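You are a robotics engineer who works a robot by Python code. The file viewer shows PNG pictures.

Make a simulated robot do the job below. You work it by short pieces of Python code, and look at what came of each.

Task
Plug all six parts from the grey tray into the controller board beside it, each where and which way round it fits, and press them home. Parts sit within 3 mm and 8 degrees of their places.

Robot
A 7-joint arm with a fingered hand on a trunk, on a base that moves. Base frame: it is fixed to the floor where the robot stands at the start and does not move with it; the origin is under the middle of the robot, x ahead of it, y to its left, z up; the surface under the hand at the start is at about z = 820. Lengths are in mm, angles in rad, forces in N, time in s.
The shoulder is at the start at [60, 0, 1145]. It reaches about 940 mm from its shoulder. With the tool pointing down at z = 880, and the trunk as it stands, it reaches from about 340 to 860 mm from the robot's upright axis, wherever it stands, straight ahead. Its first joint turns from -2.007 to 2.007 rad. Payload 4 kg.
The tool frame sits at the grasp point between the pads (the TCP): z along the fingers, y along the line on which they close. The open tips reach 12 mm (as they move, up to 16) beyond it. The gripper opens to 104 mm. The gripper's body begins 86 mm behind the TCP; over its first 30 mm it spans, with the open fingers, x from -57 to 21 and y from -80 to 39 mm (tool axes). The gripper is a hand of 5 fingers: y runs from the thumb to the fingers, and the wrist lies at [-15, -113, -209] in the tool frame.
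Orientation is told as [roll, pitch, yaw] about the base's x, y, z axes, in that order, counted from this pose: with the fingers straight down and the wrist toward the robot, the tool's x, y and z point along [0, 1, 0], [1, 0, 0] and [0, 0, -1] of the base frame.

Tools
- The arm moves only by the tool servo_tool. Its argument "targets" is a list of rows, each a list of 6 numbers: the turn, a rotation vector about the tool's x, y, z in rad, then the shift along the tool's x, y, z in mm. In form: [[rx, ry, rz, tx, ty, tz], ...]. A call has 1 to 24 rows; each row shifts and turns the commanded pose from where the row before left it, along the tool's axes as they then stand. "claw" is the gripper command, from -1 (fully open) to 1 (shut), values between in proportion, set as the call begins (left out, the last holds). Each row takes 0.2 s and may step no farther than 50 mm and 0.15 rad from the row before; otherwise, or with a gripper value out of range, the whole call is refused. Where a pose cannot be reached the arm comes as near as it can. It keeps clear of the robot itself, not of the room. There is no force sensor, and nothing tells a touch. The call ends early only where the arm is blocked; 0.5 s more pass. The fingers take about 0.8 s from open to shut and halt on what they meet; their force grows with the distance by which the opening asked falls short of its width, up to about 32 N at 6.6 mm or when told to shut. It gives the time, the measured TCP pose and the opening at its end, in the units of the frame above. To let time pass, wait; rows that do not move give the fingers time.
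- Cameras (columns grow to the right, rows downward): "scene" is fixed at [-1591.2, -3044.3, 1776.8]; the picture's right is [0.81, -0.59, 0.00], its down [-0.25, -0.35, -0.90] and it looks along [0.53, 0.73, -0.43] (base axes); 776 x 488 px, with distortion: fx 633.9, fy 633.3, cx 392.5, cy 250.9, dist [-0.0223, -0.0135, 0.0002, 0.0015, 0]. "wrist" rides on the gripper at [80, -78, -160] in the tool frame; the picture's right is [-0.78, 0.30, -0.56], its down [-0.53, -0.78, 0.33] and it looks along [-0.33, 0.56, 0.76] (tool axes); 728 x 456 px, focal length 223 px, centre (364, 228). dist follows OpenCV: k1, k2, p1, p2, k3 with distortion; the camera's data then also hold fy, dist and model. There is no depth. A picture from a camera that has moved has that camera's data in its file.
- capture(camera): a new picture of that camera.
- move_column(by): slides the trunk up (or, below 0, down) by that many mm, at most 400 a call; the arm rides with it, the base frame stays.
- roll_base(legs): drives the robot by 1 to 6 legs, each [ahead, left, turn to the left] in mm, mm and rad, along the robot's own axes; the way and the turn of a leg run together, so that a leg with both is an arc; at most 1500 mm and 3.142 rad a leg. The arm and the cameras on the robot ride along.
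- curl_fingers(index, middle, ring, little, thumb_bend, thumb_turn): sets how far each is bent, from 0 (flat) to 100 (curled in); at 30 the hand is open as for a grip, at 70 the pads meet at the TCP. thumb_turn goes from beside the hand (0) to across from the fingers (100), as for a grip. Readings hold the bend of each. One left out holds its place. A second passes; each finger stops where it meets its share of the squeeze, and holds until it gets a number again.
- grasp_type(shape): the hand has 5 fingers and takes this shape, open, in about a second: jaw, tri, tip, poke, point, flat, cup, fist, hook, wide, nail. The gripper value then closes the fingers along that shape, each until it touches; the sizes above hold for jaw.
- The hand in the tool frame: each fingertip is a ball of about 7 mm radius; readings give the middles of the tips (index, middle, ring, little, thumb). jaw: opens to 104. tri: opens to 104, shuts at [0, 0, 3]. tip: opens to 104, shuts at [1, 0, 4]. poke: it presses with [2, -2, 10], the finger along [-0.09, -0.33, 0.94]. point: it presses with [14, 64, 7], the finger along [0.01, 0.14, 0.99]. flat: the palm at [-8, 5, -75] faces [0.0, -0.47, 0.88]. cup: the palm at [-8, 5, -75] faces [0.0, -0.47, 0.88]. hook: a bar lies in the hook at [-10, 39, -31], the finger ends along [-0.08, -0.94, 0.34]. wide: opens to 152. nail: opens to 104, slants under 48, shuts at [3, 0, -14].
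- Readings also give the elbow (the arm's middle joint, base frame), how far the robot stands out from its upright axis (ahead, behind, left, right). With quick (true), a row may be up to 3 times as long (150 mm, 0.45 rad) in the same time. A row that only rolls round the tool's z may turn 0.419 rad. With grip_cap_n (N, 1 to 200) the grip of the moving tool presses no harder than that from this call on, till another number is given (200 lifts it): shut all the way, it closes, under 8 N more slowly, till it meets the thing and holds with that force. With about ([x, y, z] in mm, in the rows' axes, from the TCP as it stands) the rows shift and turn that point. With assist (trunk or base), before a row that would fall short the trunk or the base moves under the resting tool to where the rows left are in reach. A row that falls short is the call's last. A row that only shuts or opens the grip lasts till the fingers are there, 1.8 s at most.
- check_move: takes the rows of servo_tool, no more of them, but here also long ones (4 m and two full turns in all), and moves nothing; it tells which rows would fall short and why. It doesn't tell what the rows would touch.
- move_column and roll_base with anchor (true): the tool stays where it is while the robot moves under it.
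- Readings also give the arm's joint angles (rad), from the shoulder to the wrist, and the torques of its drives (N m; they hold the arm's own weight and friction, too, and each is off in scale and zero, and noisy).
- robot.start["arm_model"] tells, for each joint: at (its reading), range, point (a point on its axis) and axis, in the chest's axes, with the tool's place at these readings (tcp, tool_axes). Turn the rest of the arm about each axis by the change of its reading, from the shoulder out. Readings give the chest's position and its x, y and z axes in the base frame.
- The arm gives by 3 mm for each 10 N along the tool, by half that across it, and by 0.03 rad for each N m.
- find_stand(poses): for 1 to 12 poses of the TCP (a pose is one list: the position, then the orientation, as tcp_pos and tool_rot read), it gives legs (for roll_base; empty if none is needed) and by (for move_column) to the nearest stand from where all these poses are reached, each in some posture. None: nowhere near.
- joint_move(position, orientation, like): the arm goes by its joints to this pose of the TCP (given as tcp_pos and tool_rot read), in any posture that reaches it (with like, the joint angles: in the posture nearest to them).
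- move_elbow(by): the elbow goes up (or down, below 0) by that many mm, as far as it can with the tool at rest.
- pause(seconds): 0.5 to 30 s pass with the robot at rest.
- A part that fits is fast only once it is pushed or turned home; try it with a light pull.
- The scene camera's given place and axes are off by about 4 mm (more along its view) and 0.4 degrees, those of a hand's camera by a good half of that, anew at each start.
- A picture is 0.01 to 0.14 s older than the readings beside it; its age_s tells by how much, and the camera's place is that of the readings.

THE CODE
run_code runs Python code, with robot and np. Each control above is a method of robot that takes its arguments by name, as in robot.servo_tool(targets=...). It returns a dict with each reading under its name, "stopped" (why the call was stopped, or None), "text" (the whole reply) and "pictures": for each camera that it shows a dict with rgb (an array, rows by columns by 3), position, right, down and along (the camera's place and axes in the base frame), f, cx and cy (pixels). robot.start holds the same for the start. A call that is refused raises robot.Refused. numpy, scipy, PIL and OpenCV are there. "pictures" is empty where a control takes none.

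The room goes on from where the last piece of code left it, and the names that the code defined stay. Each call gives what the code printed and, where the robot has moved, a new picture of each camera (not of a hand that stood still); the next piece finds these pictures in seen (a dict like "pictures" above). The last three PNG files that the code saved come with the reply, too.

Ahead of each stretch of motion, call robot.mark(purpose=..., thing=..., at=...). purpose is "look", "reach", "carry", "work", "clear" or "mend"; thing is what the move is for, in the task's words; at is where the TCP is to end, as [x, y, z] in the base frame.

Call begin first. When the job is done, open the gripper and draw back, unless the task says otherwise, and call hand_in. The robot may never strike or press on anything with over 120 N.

Request:
begin()

```text
The code runs in /workdir/runs/start0.
clock: 0.0
tcp_pos: [455.3, -283.1, 1117.6]
tool_rot: [0.0, 0.004, 0.0]
gripper_width: 103.6
shape: jaw
bend: [30.0, 30.0, 30.0, 30.0, 30.0, 97.0]
fingertips: [[5.6, 57.8, 3.6], [-10.6, 59.3, 5.0], [-27.9, 59.5, 0.2], [-43.6, 56.5, -19.5], [0.2, -58.7, 2.0]]
joint angles: [0.623, 0.283, -0.227, 1.754, 0.771, 0.796, -1.295]
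joint torques: [-0.34, -17.29, 0.35, -6.82, 0.5, -0.37, 0.01]
elbow: [140.7, -56.4, 1480.2]
trunk travel left (down, up): [-725.0, 265.0]
robot x, y, heading: [-0.2, -2.9, 0.003]
stands out: [532.0, 276.0, 276.0, 352.0]
chest position: [0.8, -0.5, 1145.1]
chest axes: [[1.0, 0.0, -0.0009], [0.0, 1.0, 0.0002], [0.0009, -0.0002, 1.0]]
at 0 s; pictures: scene, wrist
```

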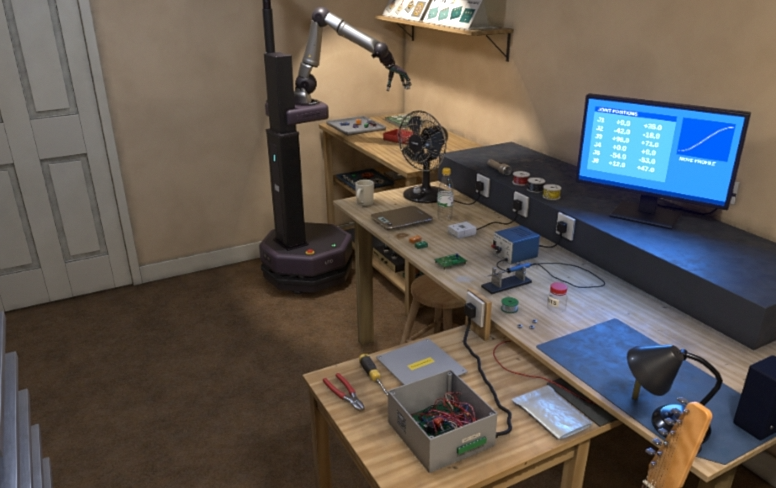

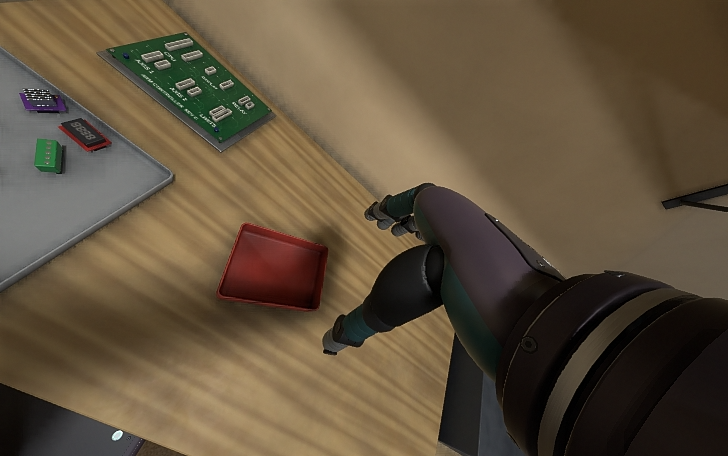

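```python
from PIL import Image
import cv2, os
s=robot.start
print({k:(v if k not in('pictures','text') else None) for k,v in s.items()})
for c,p in s['pictures'].items():
    print(c,{k:v for k,v in p.items() if k!='rgb'})
def crop(rgb,box,k,name):
    im=Image.fromarray(rgb).crop(box); im=im.resize((int(im.width*k),int(im.height*k)),Image.LANCZOS); im.save(name)
crop(s['pictures']['scene']['rgb'],(300,80,480,200),7,'a.png')
crop(s['pictures']['wrist']['rgb'],(0,10,300,200),4,'b.png')
print(os.listdir('.'))
```

```text
{'stopped': None, 'text': None, 'clock': 0.0, 'tcp_pos': [455.3, -283.1, 1117.6], 'tool_rot': [0.0, 0.004, 0.0], 'gripper_width': 103.6, 'shape': 'jaw', 'bend': [30.0, 30.0, 30.0, 30.0, 30.0, 97.0], 'fingertips': [[5.6, 57.8, 3.6], [-10.6, 59.3, 5.0], [-27.9, 59.5, 0.2], [-43.6, 56.5, -19.5], [0.2, -58.7, 2.0]], 'joint angles': [0.623, 0.283, -0.227, 1.754, 0.771, 0.796, -1.295], 'joint torques': [-0.34, -17.29, 0.35, -6.82, 0.5, -0.37, 0.01], 'elbow': [140.7, -56.4, 1480.2], 'trunk travel left (down, up)': [-725.0, 265.0], 'robot x, y, heading': [-0.2, -2.9, 0.003], 'stands out': [532.0, 276.0, 276.0, 352.0], 'chest position': [0.8, -0.5, 1145.1], 'chest axes': [[1.0, 0.0, -0.0009], [0.0, 1.0, 0.0002], [0.0009, -0.0002, 1.0]], 'pictures': None, 'arm_model': {'at': [0.62361, 0.28309, -0.22759, 1.75318, 0.77196, 0.79604, -1.29556], 'range': [[-1.95477, 1.95477], [-0.31416, 2.70526], [-2.56563, 2.56563], [0.03491, 2.6529], [-2.86234, 2.86234], [-2.00713, 2.00713], [-3.00197, 3.00197]], 'point': [[59.0, 0.2, -99.8], [58.9, 0.2, 0.2], [82.7, -16.9, 101.0], [138.0, -56.8, 336.3], [202.6, -133.8, 286.9], [339.8, -297.5, 181.9], [381.9, -297.6, 126.0]], 'axis': [[0.0009, -0.0002, -1.0], [0.5839, 0.8118, 0.0004], [0.2259, -0.1629, 0.9604], [0.7448, 0.6643, -0.0625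], [0.5765, -0.6878, -0.4411], [0.7681, 0.2719, 0.5798], [0.6025, -0.0002, -0.7981]], 'slides': [False, False, False, False, False, False, False], 'tcp': [453.4, -282.6, -27.2], 'tool_axes': [[0.0, 1.0, -0.0003], [1.0, 0.0, 0.0009], [0.0009, -0.0003, -1.0]]}}
scene {'position': array([-1591.2, -3044.3,  1776.8]), 'right': array([ 0.8107, -0.5854,  0.    ]), 'down': array([-0.2513, -0.348 , -0.9032]), 'along': array([ 0.5287,  0.7322, -0.4293]), 'f': 633.9, 'cx': 392.5, 'cy': 250.9, 'fy': 633.3, 'dist': array([-0.0223, -0.0135,  0.0002,  0.0015,  0.    ]), 'model': 'radial', 'age_s': 0.104}
wrist {'position': array([ 377.9, -202.1, 1277.1]), 'right': array([ 0.2965, -0.7765,  0.556 ]), 'down': array([-0.7773, -0.5344, -0.3318]), 'along': array([ 0.5548, -0.3338, -0.7621]), 'f': 223.1, 'cx': 364.0, 'cy': 228.0, 'age_s': 0.034}
['now.json', '.link', '.new', 'a.png', '.mark', '.shown', 'printed.txt', 'pics', 'b.png']
at 0 s; pictures: a.png, b.png
```

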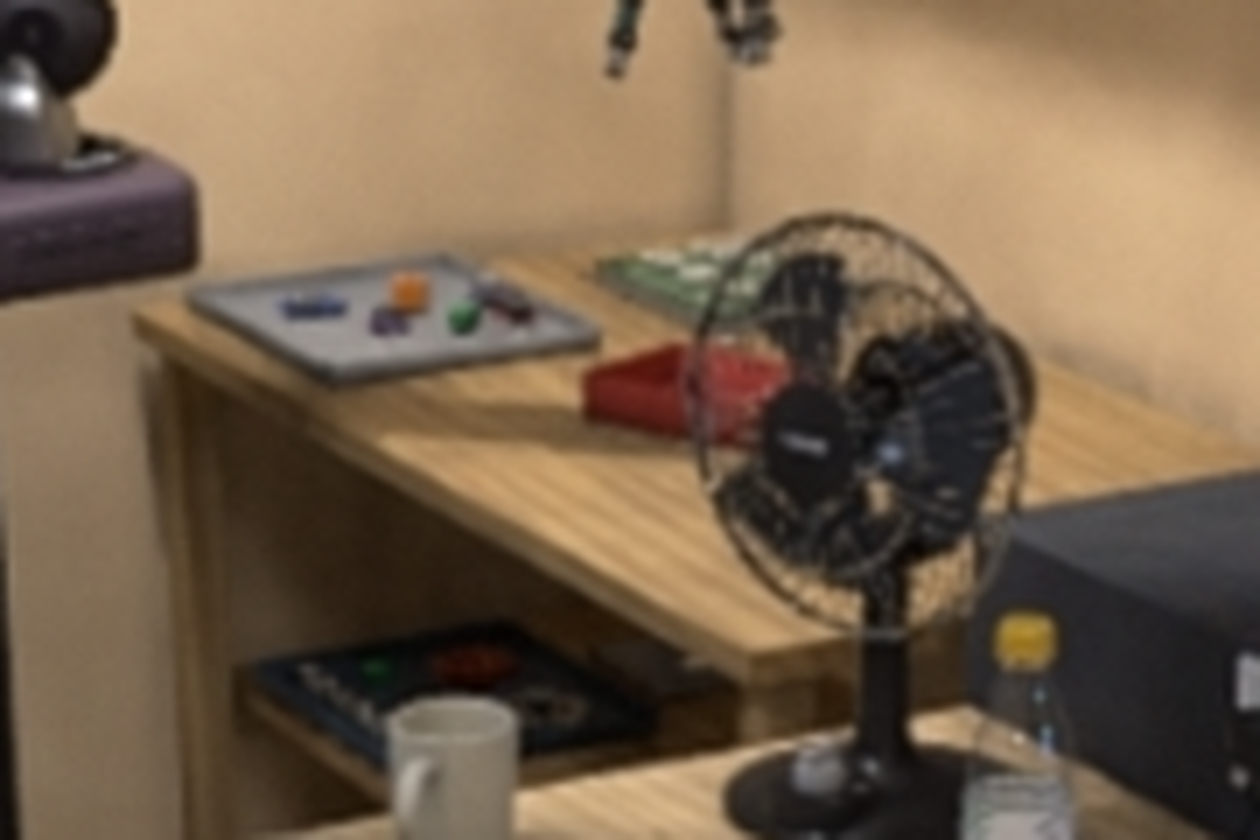

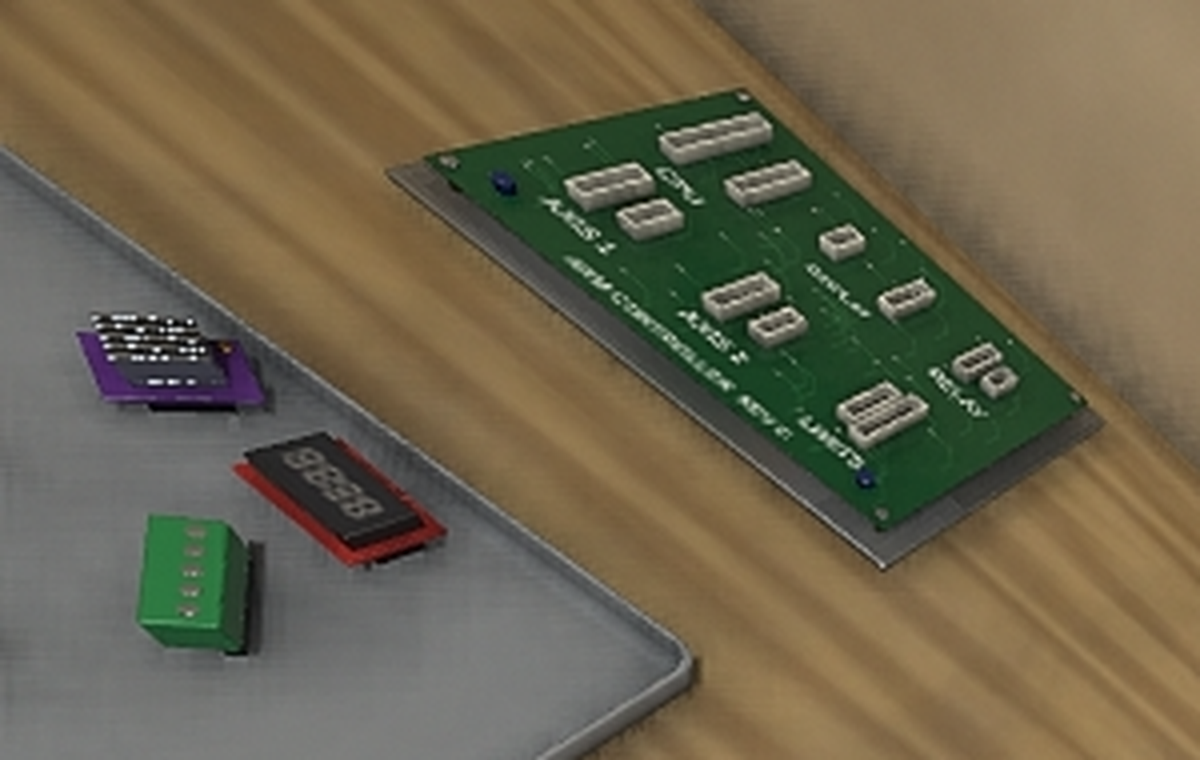

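```python
from scipy.spatial.transform import Rotation as Rot
R0=np.array([[0,1,0],[1,0,0],[0,0,-1.]]).T
def rpy2R(r): return Rot.from_euler('xyz',r).as_matrix()@R0
def R2rpy(R): return Rot.from_matrix(R@R0.T).as_euler('xyz')
def camR(p): return np.array([p['right'],p['down'],p['along']])
def proj(p,X):
    X=np.asarray(X,float); c=(X-p['position'])@camR(p).T
    x=c[...,0]/c[...,2]; y=c[...,1]/c[...,2]
    if 'dist' in p:
        k1,k2,p1,p2,k3=p['dist']; r2=x*x+y*y; d=1+k1*r2+k2*r2*r2+k3*r2**3
        x,y=x*d+2*p1*x*y+p2*(r2+2*x*x), y*d+p1*(r2+2*y*y)+2*p2*x*y
    return np.stack([p['cx']+p['f']*x,p['cy']+p.get('fy',p['f'])*y],-1)
def ray(p,uv):
    u,v=uv
    x=(u-p['cx'])/p['f']; y=(v-p['cy'])/p.get('fy',p['f'])
    if 'dist' in p:
        x,y=cv2.undistortPoints(np.array([[[u,v]]],float),np.array([[p['f'],0,p['cx']],[0,p['fy'],p['cy']],[0,0,1]]),np.array(p['dist']))[0,0]
    d=np.array([x,y,1])@camR(p); return d/np.linalg.norm(d)
def onz(p,uv,z):
    d=ray(p,uv); return p['position']+d*(z-p['position'][2])/d[2]
def top(p,x0,x1,y0,y1,z,k,name=None,grid=20):
    # image: up=+x, left=+y
    xs=np.arange(x1,x0,-1/k); ys=np.arange(y1,y0,-1/k)
    Y,X=np.meshgrid(ys,xs); P=np.stack([X,Y,np.full_like(X,z)],-1)
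    uv=proj(p,P).astype(np.float32)
    im=cv2.remap(p['rgb'],uv[...,0],uv[...,1],cv2.INTER_CUBIC)
    if grid:
        for x in np.arange(np.ceil(x0/grid)*grid,x1,grid):
            r=int((x1-x)*k); cv2.line(im,(0,r),(8,r),(255,255,0),1); cv2.putText(im,'%d'%x,(10,r+4),0,0.4,(255,255,0),1)
        for y in np.arange(np.ceil(y0/grid)*grid,y1,grid):
            c=int((y1-y)*k); cv2.line(im,(c,0),(c,8),(255,255,0),1); cv2.putText(im,'%d'%y,(c-12,20),0,0.4,(255,255,0),1)
    if name: Image.fromarray(im).save(name)
    return im
W0=s['pictures']['wrist']; S0=s['pictures']['scene']
top(W0,200,850,-400,400,825,1.6,'a.png',50)
top(S0,200,850,-400,400,825,1.6,'b.png',50);
```

```text
at 0 s; pictures: a.png, b.png
```

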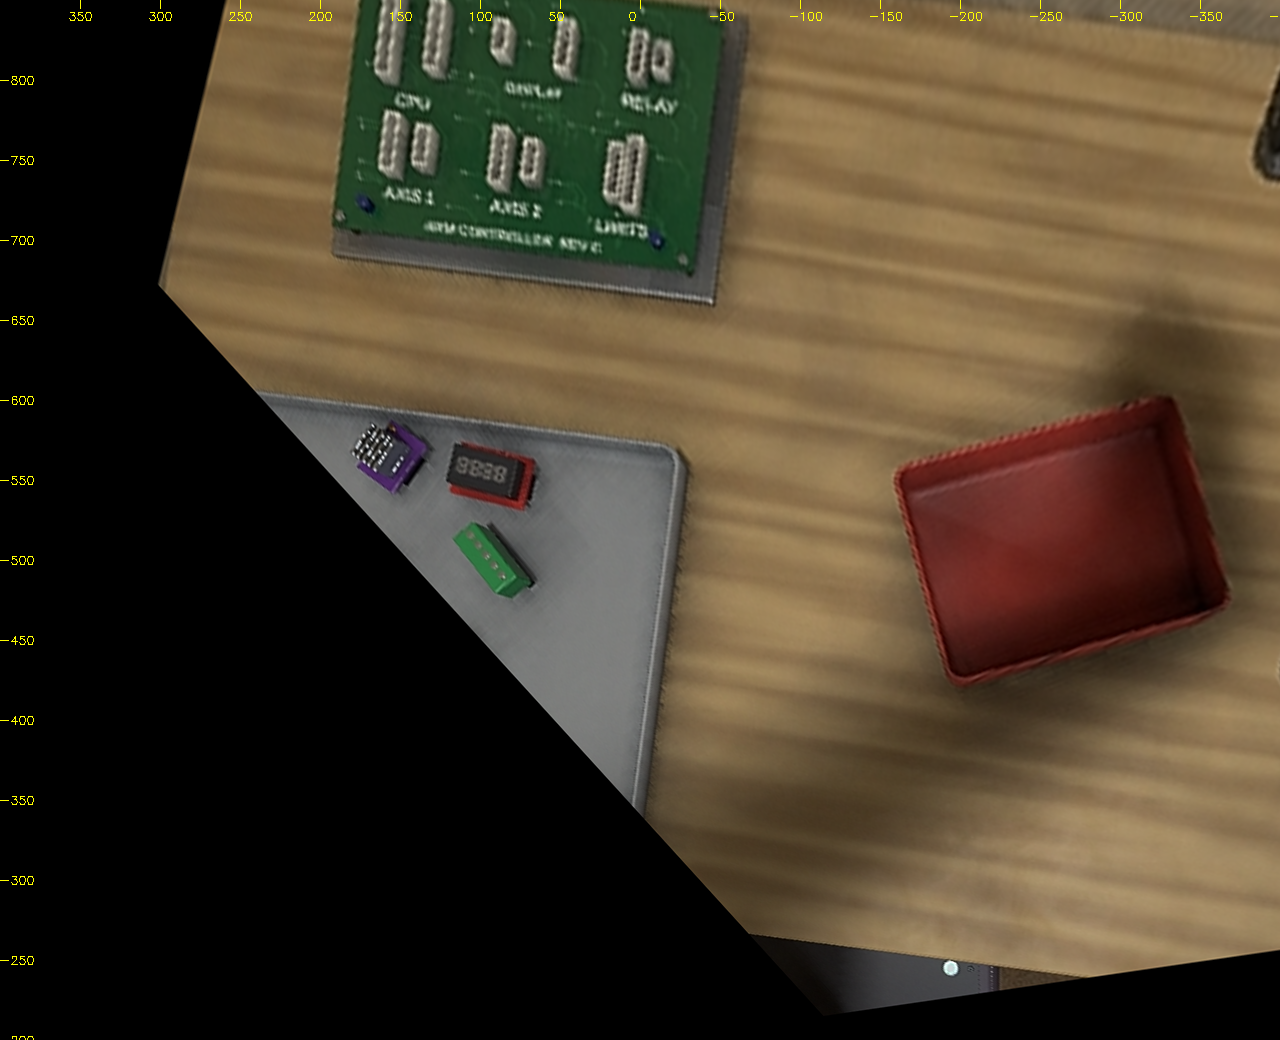

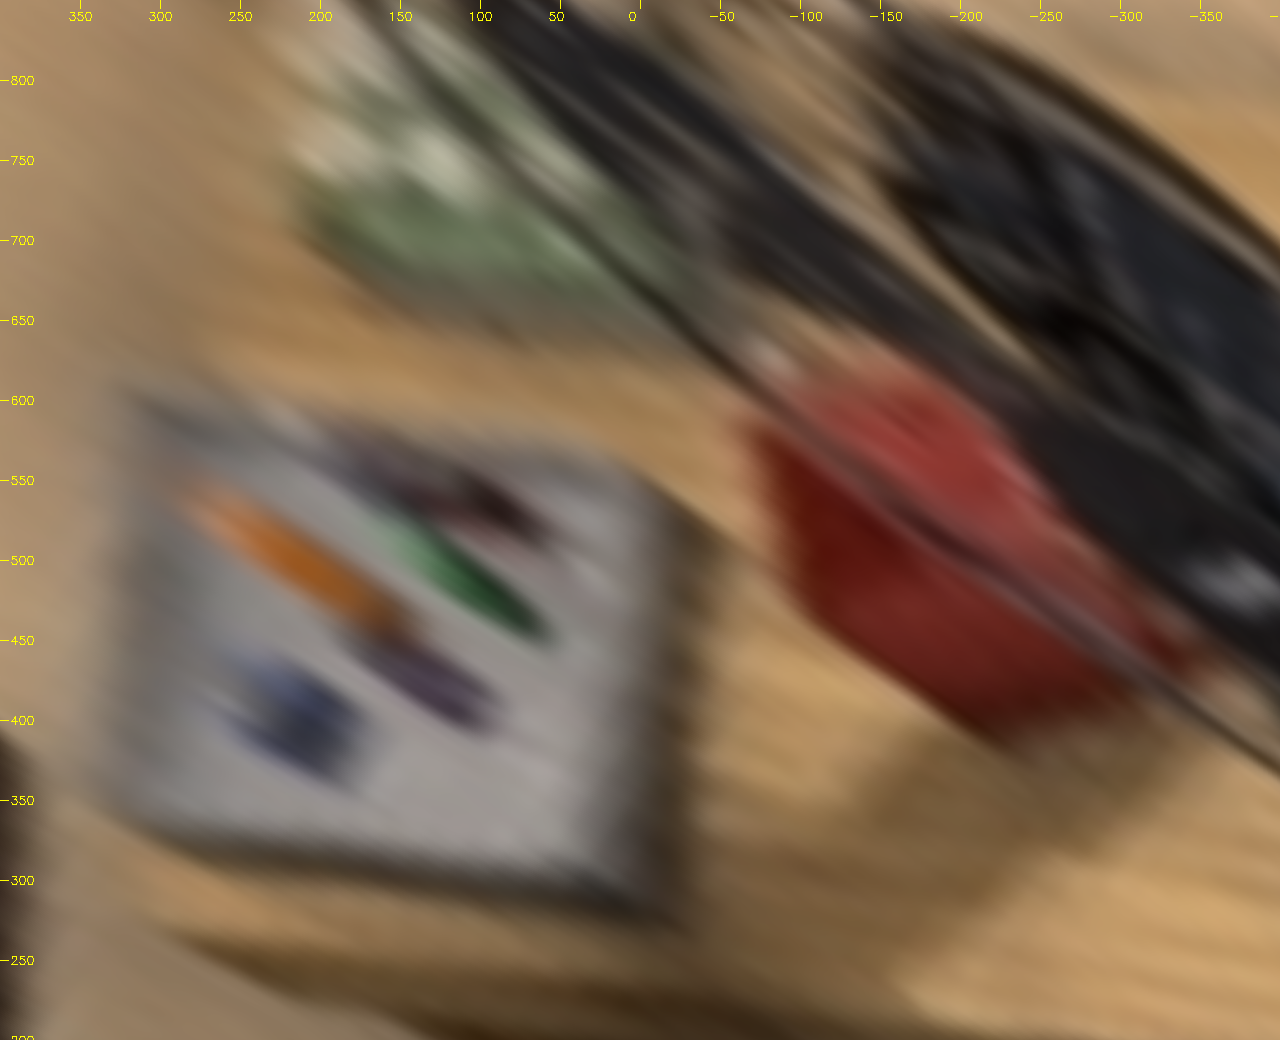

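```python
np.set_printoptions(precision=2,suppress=True,linewidth=170)
for uv in [(140,283),(258,263),(10,313)]: print('floor',onz(S0,uv,0))
for uv in [(319,125),(407,175),(404,114),(480,146),(352,220),(335,201)]: print('table',uv,onz(S0,uv,820))
for uv in [(165,0),(275,112),(370,192),(5,385),(190,455)]: print('w',uv,onz(W0,uv,820))
def tri(obs):
    A=np.zeros((3,3));b=np.zeros(3)
    for p,uv in obs:
        d=ray(p,uv);M=np.eye(3)-np.outer(d,d);A+=M;b+=M@p['position']
    X=np.linalg.solve(A,b); return X,[np.round(proj(p,X)-uv,1) for p,uv in obs]
print(tri([(S0,(508,60)),(W0,(664,205))]))
crop(S0['rgb'],(230,0,530,300),4,'a.png')
```

```text
floor [-876.8   503.47    0.  ]
floor [-192.54  337.6     0.  ]
floor [-1563.8    570.46    -0.  ]
table (319, 125) [267.35 291.1  820.  ]
table (407, 175) [ 129.64 -777.48  820.  ]
table (404, 114) [854.73 216.61 820.  ]
table (480, 146) [ 743.79 -617.66  820.  ]
table (352, 220) [ -376.26 -1090.52   820.  ]
table (335, 201) [-322.24 -872.55  820.  ]
w (165, 0) [917.45 248.04 820.  ]
w (275, 112) [851.5  -59.11 820.  ]
w (370, 192) [ 831.44 -379.01  820.  ]
w (5, 385) [264.41 -71.61 820.  ]
w (190, 455) [ 238.58 -283.17  820.  ]
(array([ 791.32, -731.57, 1283.48]), [array([ 0. , -0.3]), array([-1.3,  0.5])])
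at 0 s; pictures: a.png
```

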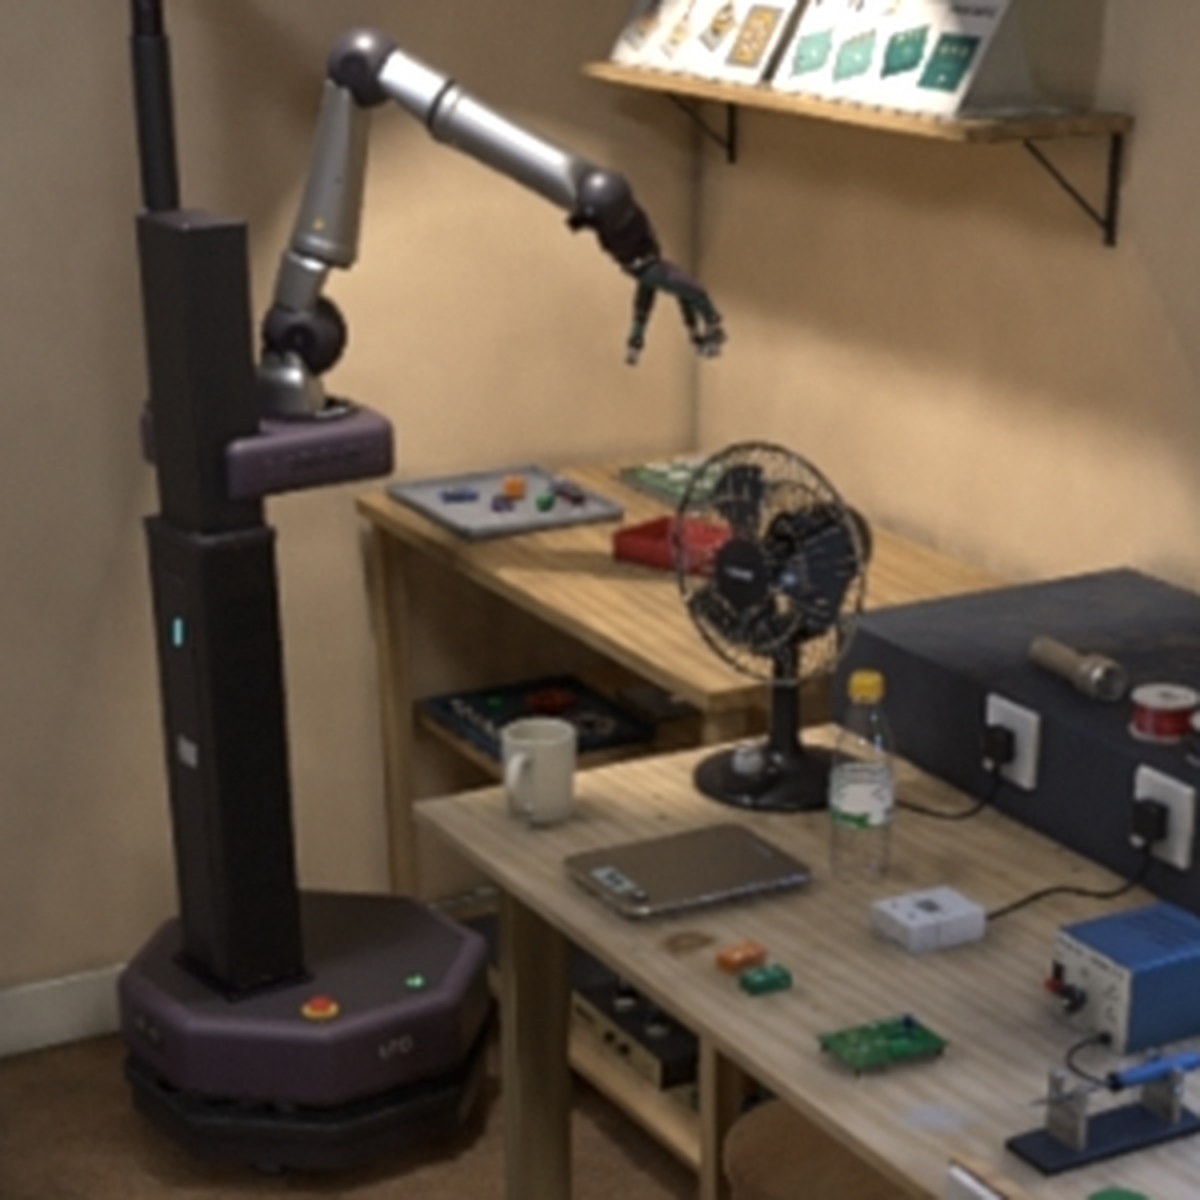

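```python
import pickle
from scipy.spatial.transform import Slerp
LOG=[]   # (tag, reading, picture)
cur={'p':np.array(s['tcp_pos']),'R':rpy2R(s['tool_rot'])}   # commanded pose
last=dict(s)
def rows_to(way,p0=None,R0_=None,step=45,rstep=0.14,ease=True):
    """way: list of (pos,R[,step]); straight pieces"""
    p=cur['p'].copy() if p0 is None else np.array(p0,float); R=cur['R'].copy() if R0_ is None else R0_
    rows=[]
    for w in way:
        q=np.array(w[0],float);Q=w[1]; st=w[2] if len(w)>2 else step
        rv=Rot.from_matrix(R.T@Q).as_rotvec()
        n=int(max(1,np.ceil(np.linalg.norm(q-p)/st-1e-6),np.ceil(np.linalg.norm(rv)/rstep-1e-6)))
        d=(q-p)/n
        for i in range(n):
            rows.append(list(rv/n)+list(R.T@d)); R=R@Rot.from_rotvec(rv/n).as_matrix(); p=p+d
    return [[float(x) for x in r] for r in rows],p,R
def show(r):
    print({k:r.get(k) for k in ['stopped','clock','tcp_pos','tool_rot','gripper_width','fingertips','bend','joint angles','elbow','chest position']})
def go(way,tag=None,**kw):
    global last
    rk={k:kw.pop(k) for k in ['step','rstep'] if k in kw}
    rows,p,R=rows_to(way,**rk)
    for i in range(0,len(rows),24):
        r=robot.servo_tool(targets=rows[i:i+24],**kw)
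        if r['stopped']: print('STOPPED',r['text']); break
    cur['p'],cur['R']=p,R; last=r
    show(r); print('err',np.array(r['tcp_pos'])-p, Rot.from_matrix(rpy2R(r['tool_rot'])@R.T).as_rotvec()*1000)
    return r
PIC={'start':W0}; RD={'start':s}
def snap(tag):
    r=robot.capture(camera='wrist'); PIC[tag]=r['pictures']['wrist']; RD[tag]={k:v for k,v in r.items() if k!='pictures'}
    return PIC[tag]
def Y(deg,roll=0,pitch=0): return rpy2R(np.radians([roll,pitch,deg]))
tgt=[490,70,960]
rows,_,_=rows_to([(tgt,Y(0))]); print(robot.check_move(targets=rows)['text'])
robot.mark(purpose='look',thing='parts in the grey tray',at=tgt)
r=go([(tgt,Y(0))]); print(r['text']); print(r['pictures'].keys())
p=snap('t1'); print(RD['t1'])
top(p,280,620,-40,320,835,3.5,'a.png')
crop(p['rgb'],(100,130,400,420),4,'b.png')
```

```text
every row is in reach
fingertips at the last pose, as now bent (base frame): [[548.0, 76.0, 957.0], [549.0, 59.0, 956.0], [549.0, 42.0, 960.0], [547.0, 27.0, 979.0], [431.0, 70.0, 957.0]]
{'stopped': None, 'clock': 3.1, 'tcp_pos': [487.1, 72.1, 961.8], 'tool_rot': [0.0, 0.004, 0.0], 'gripper_width': 104.0, 'fingertips': [[5.6, 57.8, 3.6], [-10.6, 59.3, 5.0], [-27.9, 59.5, 0.2], [-43.6, 56.5, -19.5], [0.2, -58.7, 2.0]], 'bend': [30.0, 30.0, 30.0, 30.0, 30.0, 97.0], 'joint angles': [0.03, 0.401, 0.232, 2.192, 1.134, -0.202, -1.031], 'elbow': [193.7, -4.7, 1467.5], 'chest position': [2.0, 2.2, 1144.8]}
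err [-2.9  2.1  1.8] [0. 4. 0.]
clock: 3.1
tcp_pos: [487.1, 72.1, 961.8]
tool_rot: [0.0, 0.004, 0.0]
gripper_width: 104.0
shape: jaw
bend: [30.0, 30.0, 30.0, 30.0, 30.0, 97.0]
fingertips: [[5.6, 57.8, 3.6], [-10.6, 59.3, 5.0], [-27.9, 59.5, 0.2], [-43.6, 56.5, -19.5], [0.2, -58.7, 2.0]]
joint angles: [0.03, 0.401, 0.232, 2.192, 1.134, -0.202, -1.031]
joint torques: [-0.91, -16.88, 0.92, -4.03, -0.14, -0.54, -0.01]
elbow: [193.7, -4.7, 1467.5]
joints allow a turn about the tool's z of: [5.76, -4.014]
trunk travel left (down, up): [-725.0, 265.0]
robot x, y, heading: [-0.2, -2.9, 0.003]
stands out: [564.0, 276.0, 276.0, 276.0]
chest position: [2.0, 2.2, 1144.8]
chest axes: [[1.0, 0.0, -0.0011], [0.0, 1.0, -0.0007], [0.0011, 0.0007, 1.0]]
dict_keys([])
{'stopped': None, 'text': 'taken', 'taken': ''}
at 3 s; pictures: scene, wrist, a.png, b.png
```

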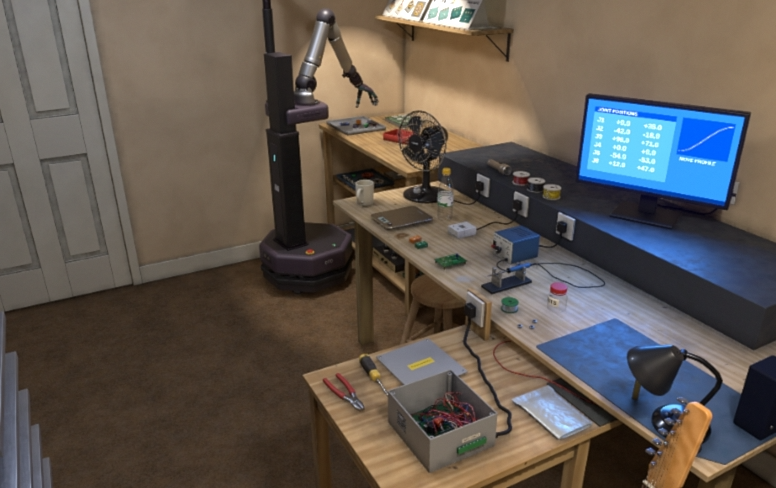

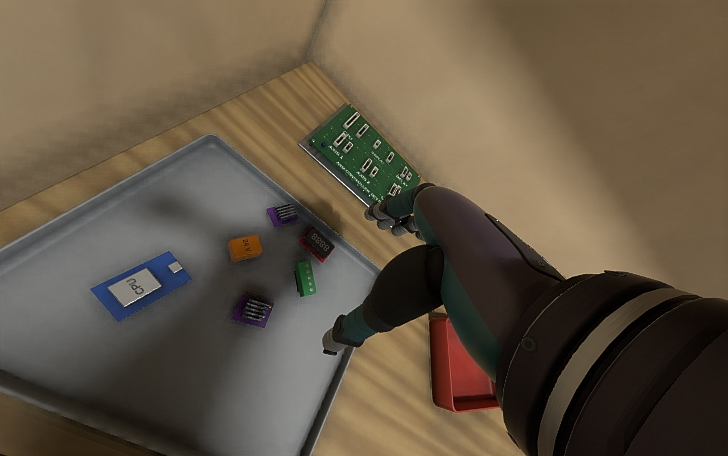

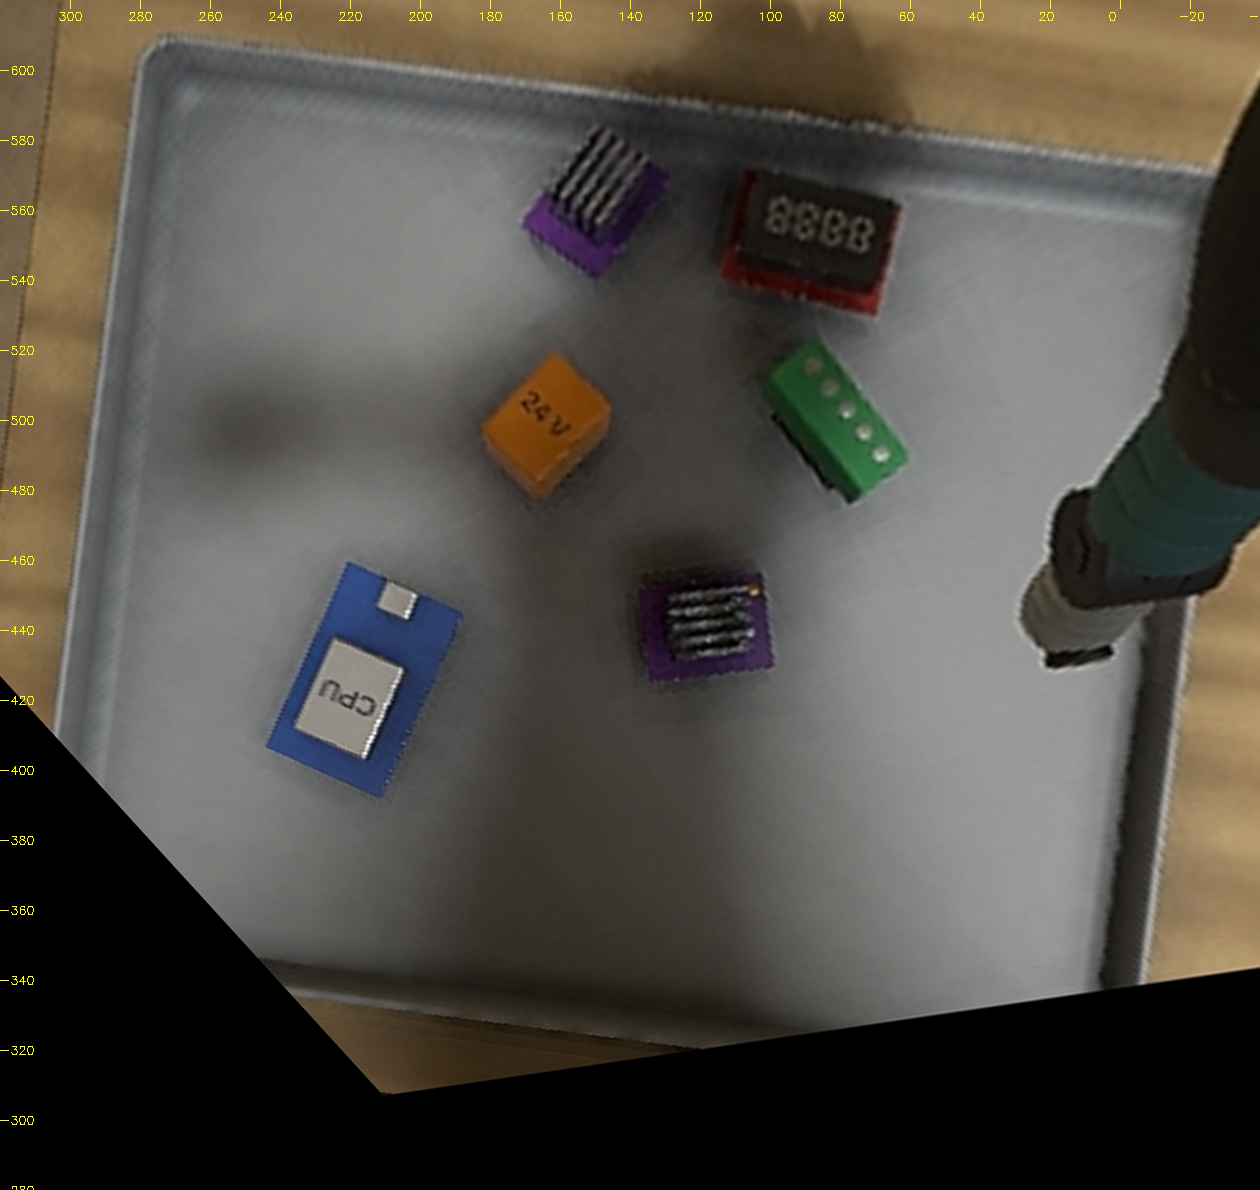

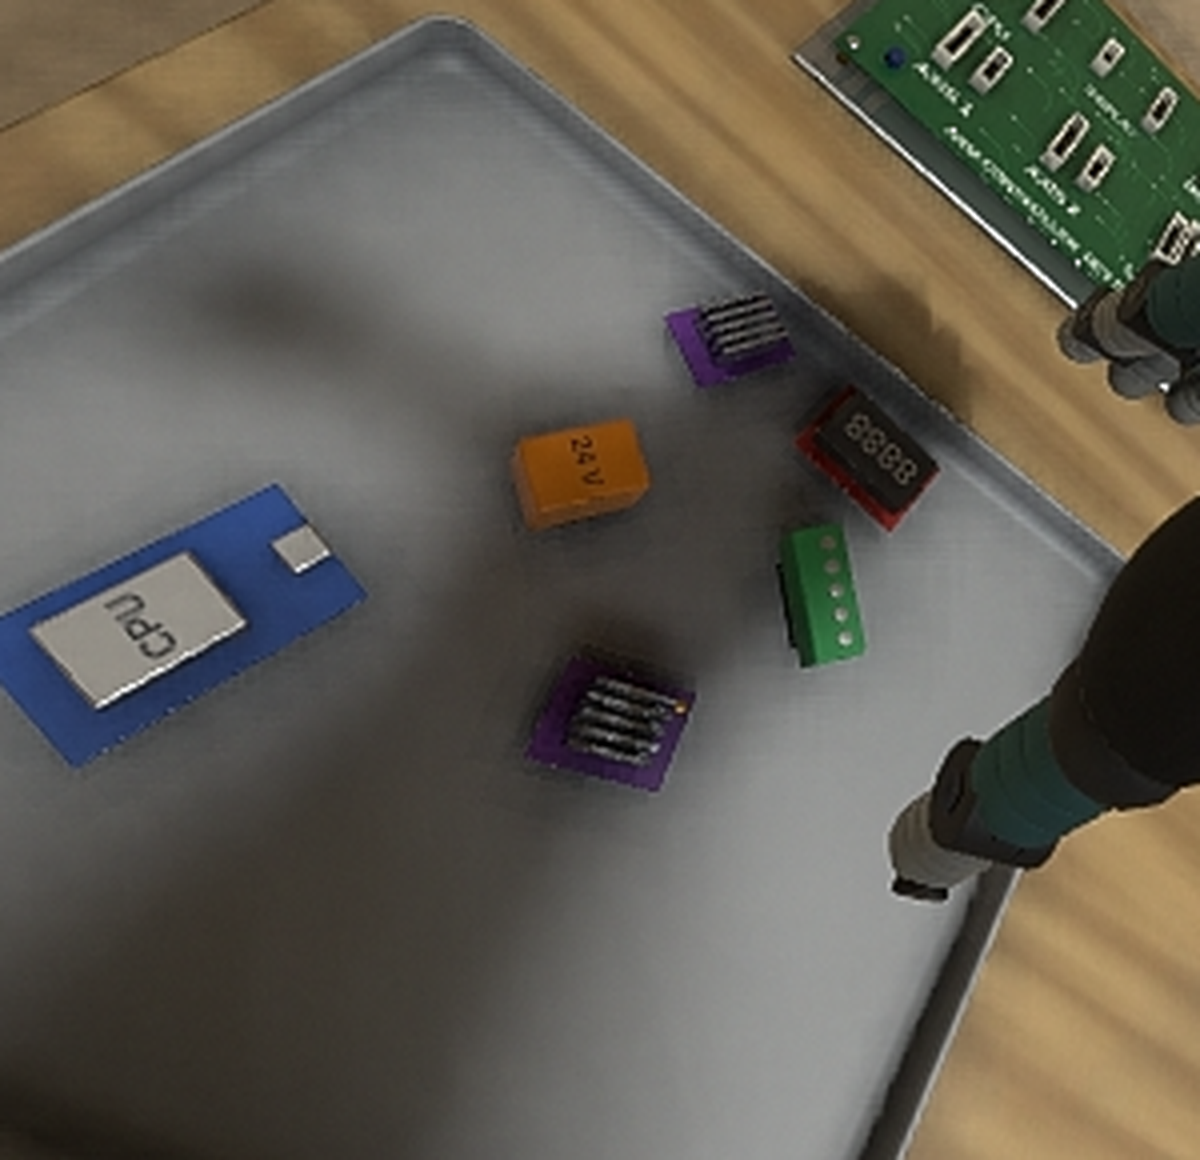

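```python
def zoom(p,box,k,name=None,pts=None,segs=None,gamma=1.0,interp=cv2.INTER_CUBIC,tick=10):
    x0,y0,x1,y1=[int(b) for b in box]
    M=np.array([[1/k,0,x0-0.5+0.5/k],[0,1/k,y0-0.5+0.5/k]])
    im=cv2.warpAffine(p['rgb'],M,(int((x1-x0)*k),int((y1-y0)*k)),flags=interp|cv2.WARP_INVERSE_MAP)
    if gamma!=1: im=(255*(im/255.)**gamma).astype(np.uint8)
    im=np.ascontiguousarray(im)
    T=lambda uv:((uv[0]-x0+0.5)*k-0.5,(uv[1]-y0+0.5)*k-0.5)
    for u in range(-(-x0//tick)*tick,x1,tick):
        c=int(T((u,0))[0]); cv2.line(im,(c,0),(c,6),(255,255,0),1); cv2.putText(im,str(u),(c-12,18),0,0.38,(255,255,0),1)
    for v in range(-(-y0//tick)*tick,y1,tick):
        c=int(T((0,v))[1]); cv2.line(im,(0,c),(6,c),(255,255,0),1); cv2.putText(im,str(v),(8,c+4),0,0.38,(255,255,0),1)
    I=lambda uv:tuple(int(round(a*16)) for a in T(uv))
    if pts is not None:
        for q in pts: cv2.circle(im,I(q),40,(255,0,255),1,cv2.LINE_AA,4)
    if segs is not None:
        for sg in segs: cv2.line(im,I(sg[0]),I(sg[1]),sg[2] if len(sg)>2 else (0,255,255),1,cv2.LINE_AA,4)
    if name: Image.fromarray(im).save(name)
    return im
zoom(W0,(95,25,280,155),7,'a.png')
zoom(PIC['t1'],(295,98,430,208),9,'b.png')
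zoom(W0,(10,80,120,180),10,'c.png',gamma=0.7)
print(PIC['t1'].keys(), {k:v for k,v in PIC['t1'].items() if k!='rgb'}); print(os.listdir('pics'))
```

```text
dict_keys(['position', 'right', 'down', 'along', 'f', 'cx', 'cy', 'age_s', 'rgb']) {'position': array([ 410.8,  154.5, 1123.5]), 'right': array([ 0.3 , -0.78,  0.56]), 'down': array([-0.78, -0.54, -0.33]), 'along': array([ 0.56, -0.33, -0.76]), 'f': 223.1, 'cx': 364.0, 'cy': 228.0, 'age_s': 0.038}
['001_scene.png', '005_wrist.json', '000_scene.png', '004_wrist.json', '000_wrist.json', '000_scene.json', '004_wrist.png', '005_wrist.png', '001_wrist.json', '005_scene.png', '001_wrist.png', '005_scene.json', '000_wrist.png', '001_scene.json']
at 3 s; pictures: a.png, b.png, c.png
```

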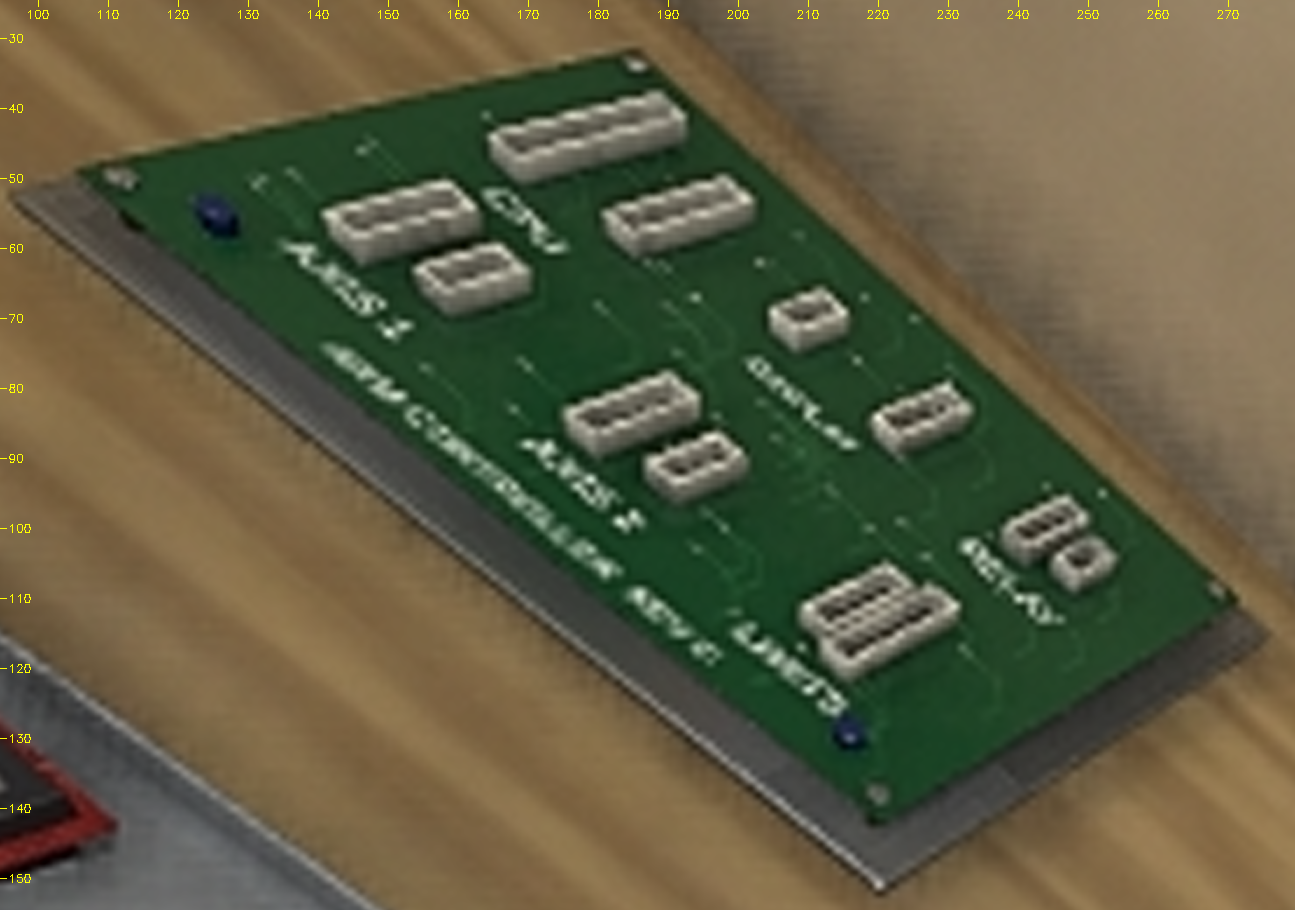

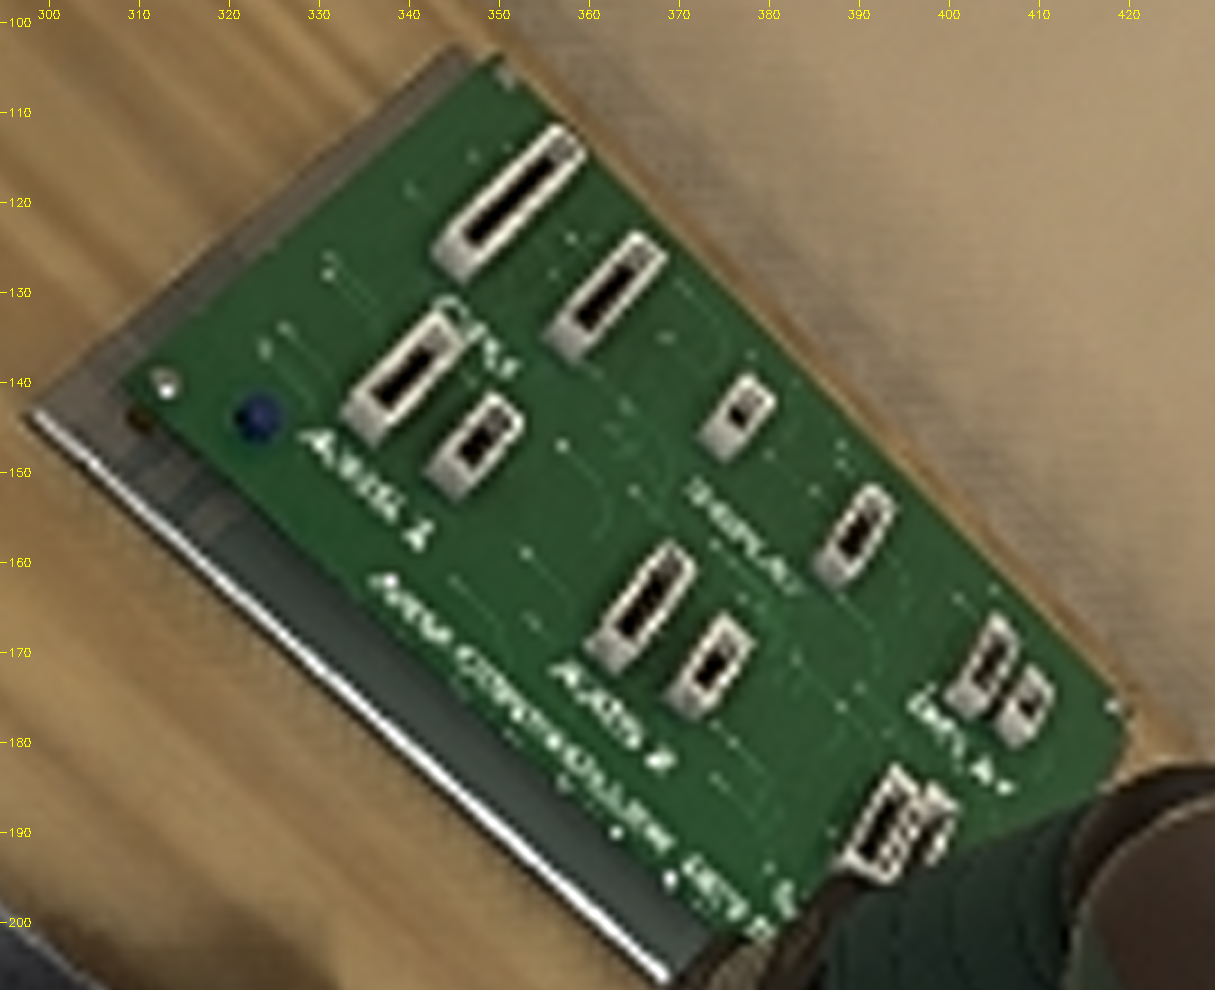

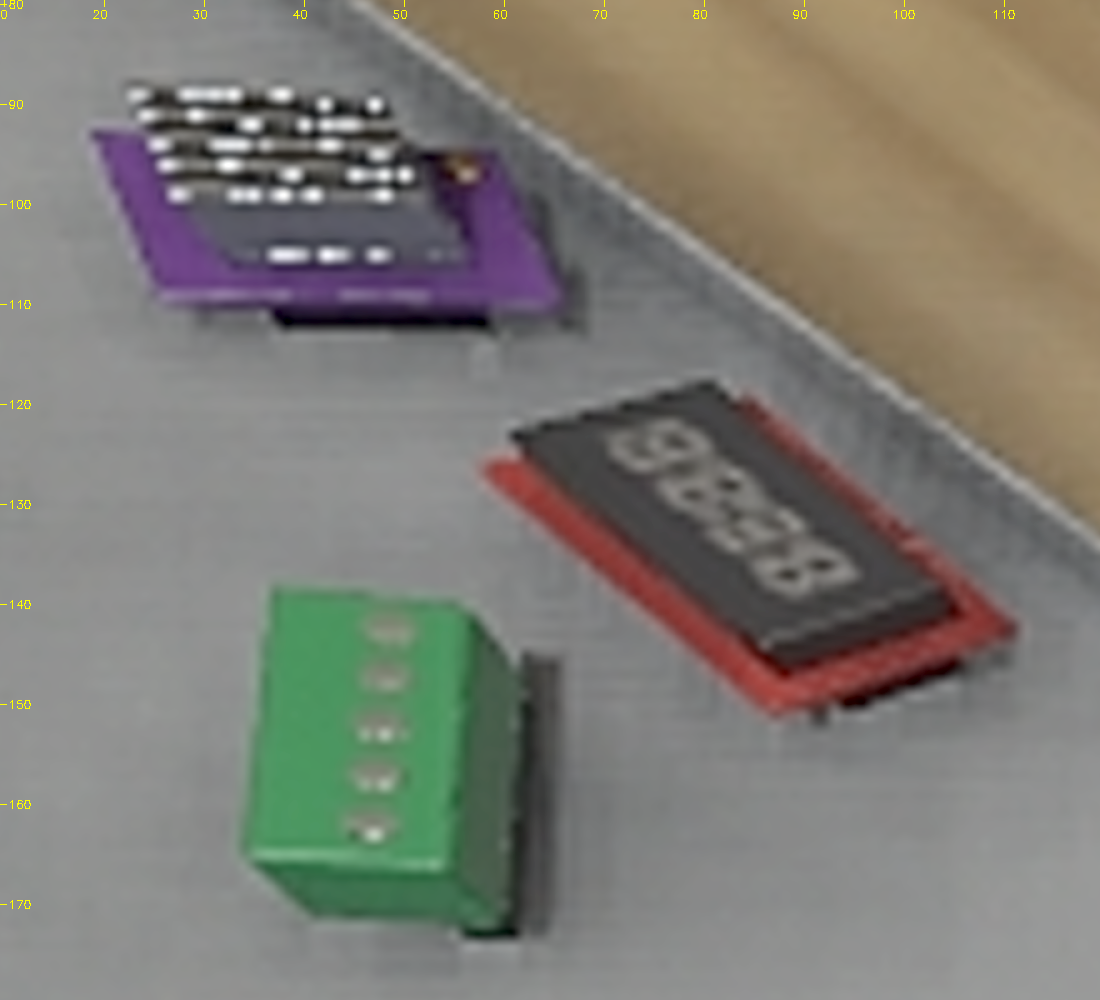

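```python
W1=PIC['t1']
zoom(W1,(222,195,342,335),8,'a.png',gamma=0.7)
Z=lambda x0,y0,k:(lambda a,b:(x0-0.5+(a+0.5)/k,y0-0.5+(b+0.5)/k))
A=Z(95,25,7);B=Z(295,98,9);C=Z(10,80,10)
for n,a,b in [('screwNL',A(120,177),B(165,383)),('screwFL',A(636,64),B(508,76)),('screwFR',A(1217,589),B(1113,707)),('pcbNL',A(75,171),B(118,385)),('pcbFL',A(638,48),B(500,52)),('plateNL',A(8,193),B(28,415)),
  ('cpuL far-left top',A(662,89),B(558,122)),('ax2L FL top',A(670,370),B(672,538)),('ax1R FL top',A(500,241),B(497,390)),('dispR FL',A(948,381),B(873,482))]:
    print(n,tri([(W0,a),(W1,b)]))
```

```text
screwNL (array([704.84, 175.14, 840.84]), [array([ 0.1, -0.7]), array([-0.2,  0.7])])
screwFL (array([851.65, 156.59, 841.42]), [array([ 0. , -0.7]), array([-0.2,  0.7])])
screwFR (array([827.5 , -50.37, 839.31]), [array([ 0.1, -0.3]), array([-0.1,  0.3])])
pcbNL (array([699.99, 181.58, 838.27]), [array([ 0.1, -0.5]), array([-0.2,  0.5])])
pcbFL (array([858.67, 161.04, 840.36]), [array([ 0. , -0.6]), array([-0.2,  0.6])])
plateNL (array([690.86, 191.5 , 827.23]), [array([ 0.1, -0.5]), array([-0.2,  0.5])])
cpuL far-left top (array([842.68, 142.39, 847.58]), [array([ 0. , -0.4]), array([-0.1,  0.4])])
ax2L FL top (array([753.58,  77.22, 848.97]), [array([ 0.1, -0.6]), array([-0.3,  0.6])])
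ax1R FL top (array([755.68, 123.76, 847.87]), [array([ 0.1, -0.6]), array([-0.2,  0.6])])
dispR FL (array([818.37,  38.54, 848.18]), [array([ 0.1, -0.4]), array([-0.2,  0.3])])
at 3 s; pictures: a.png
```

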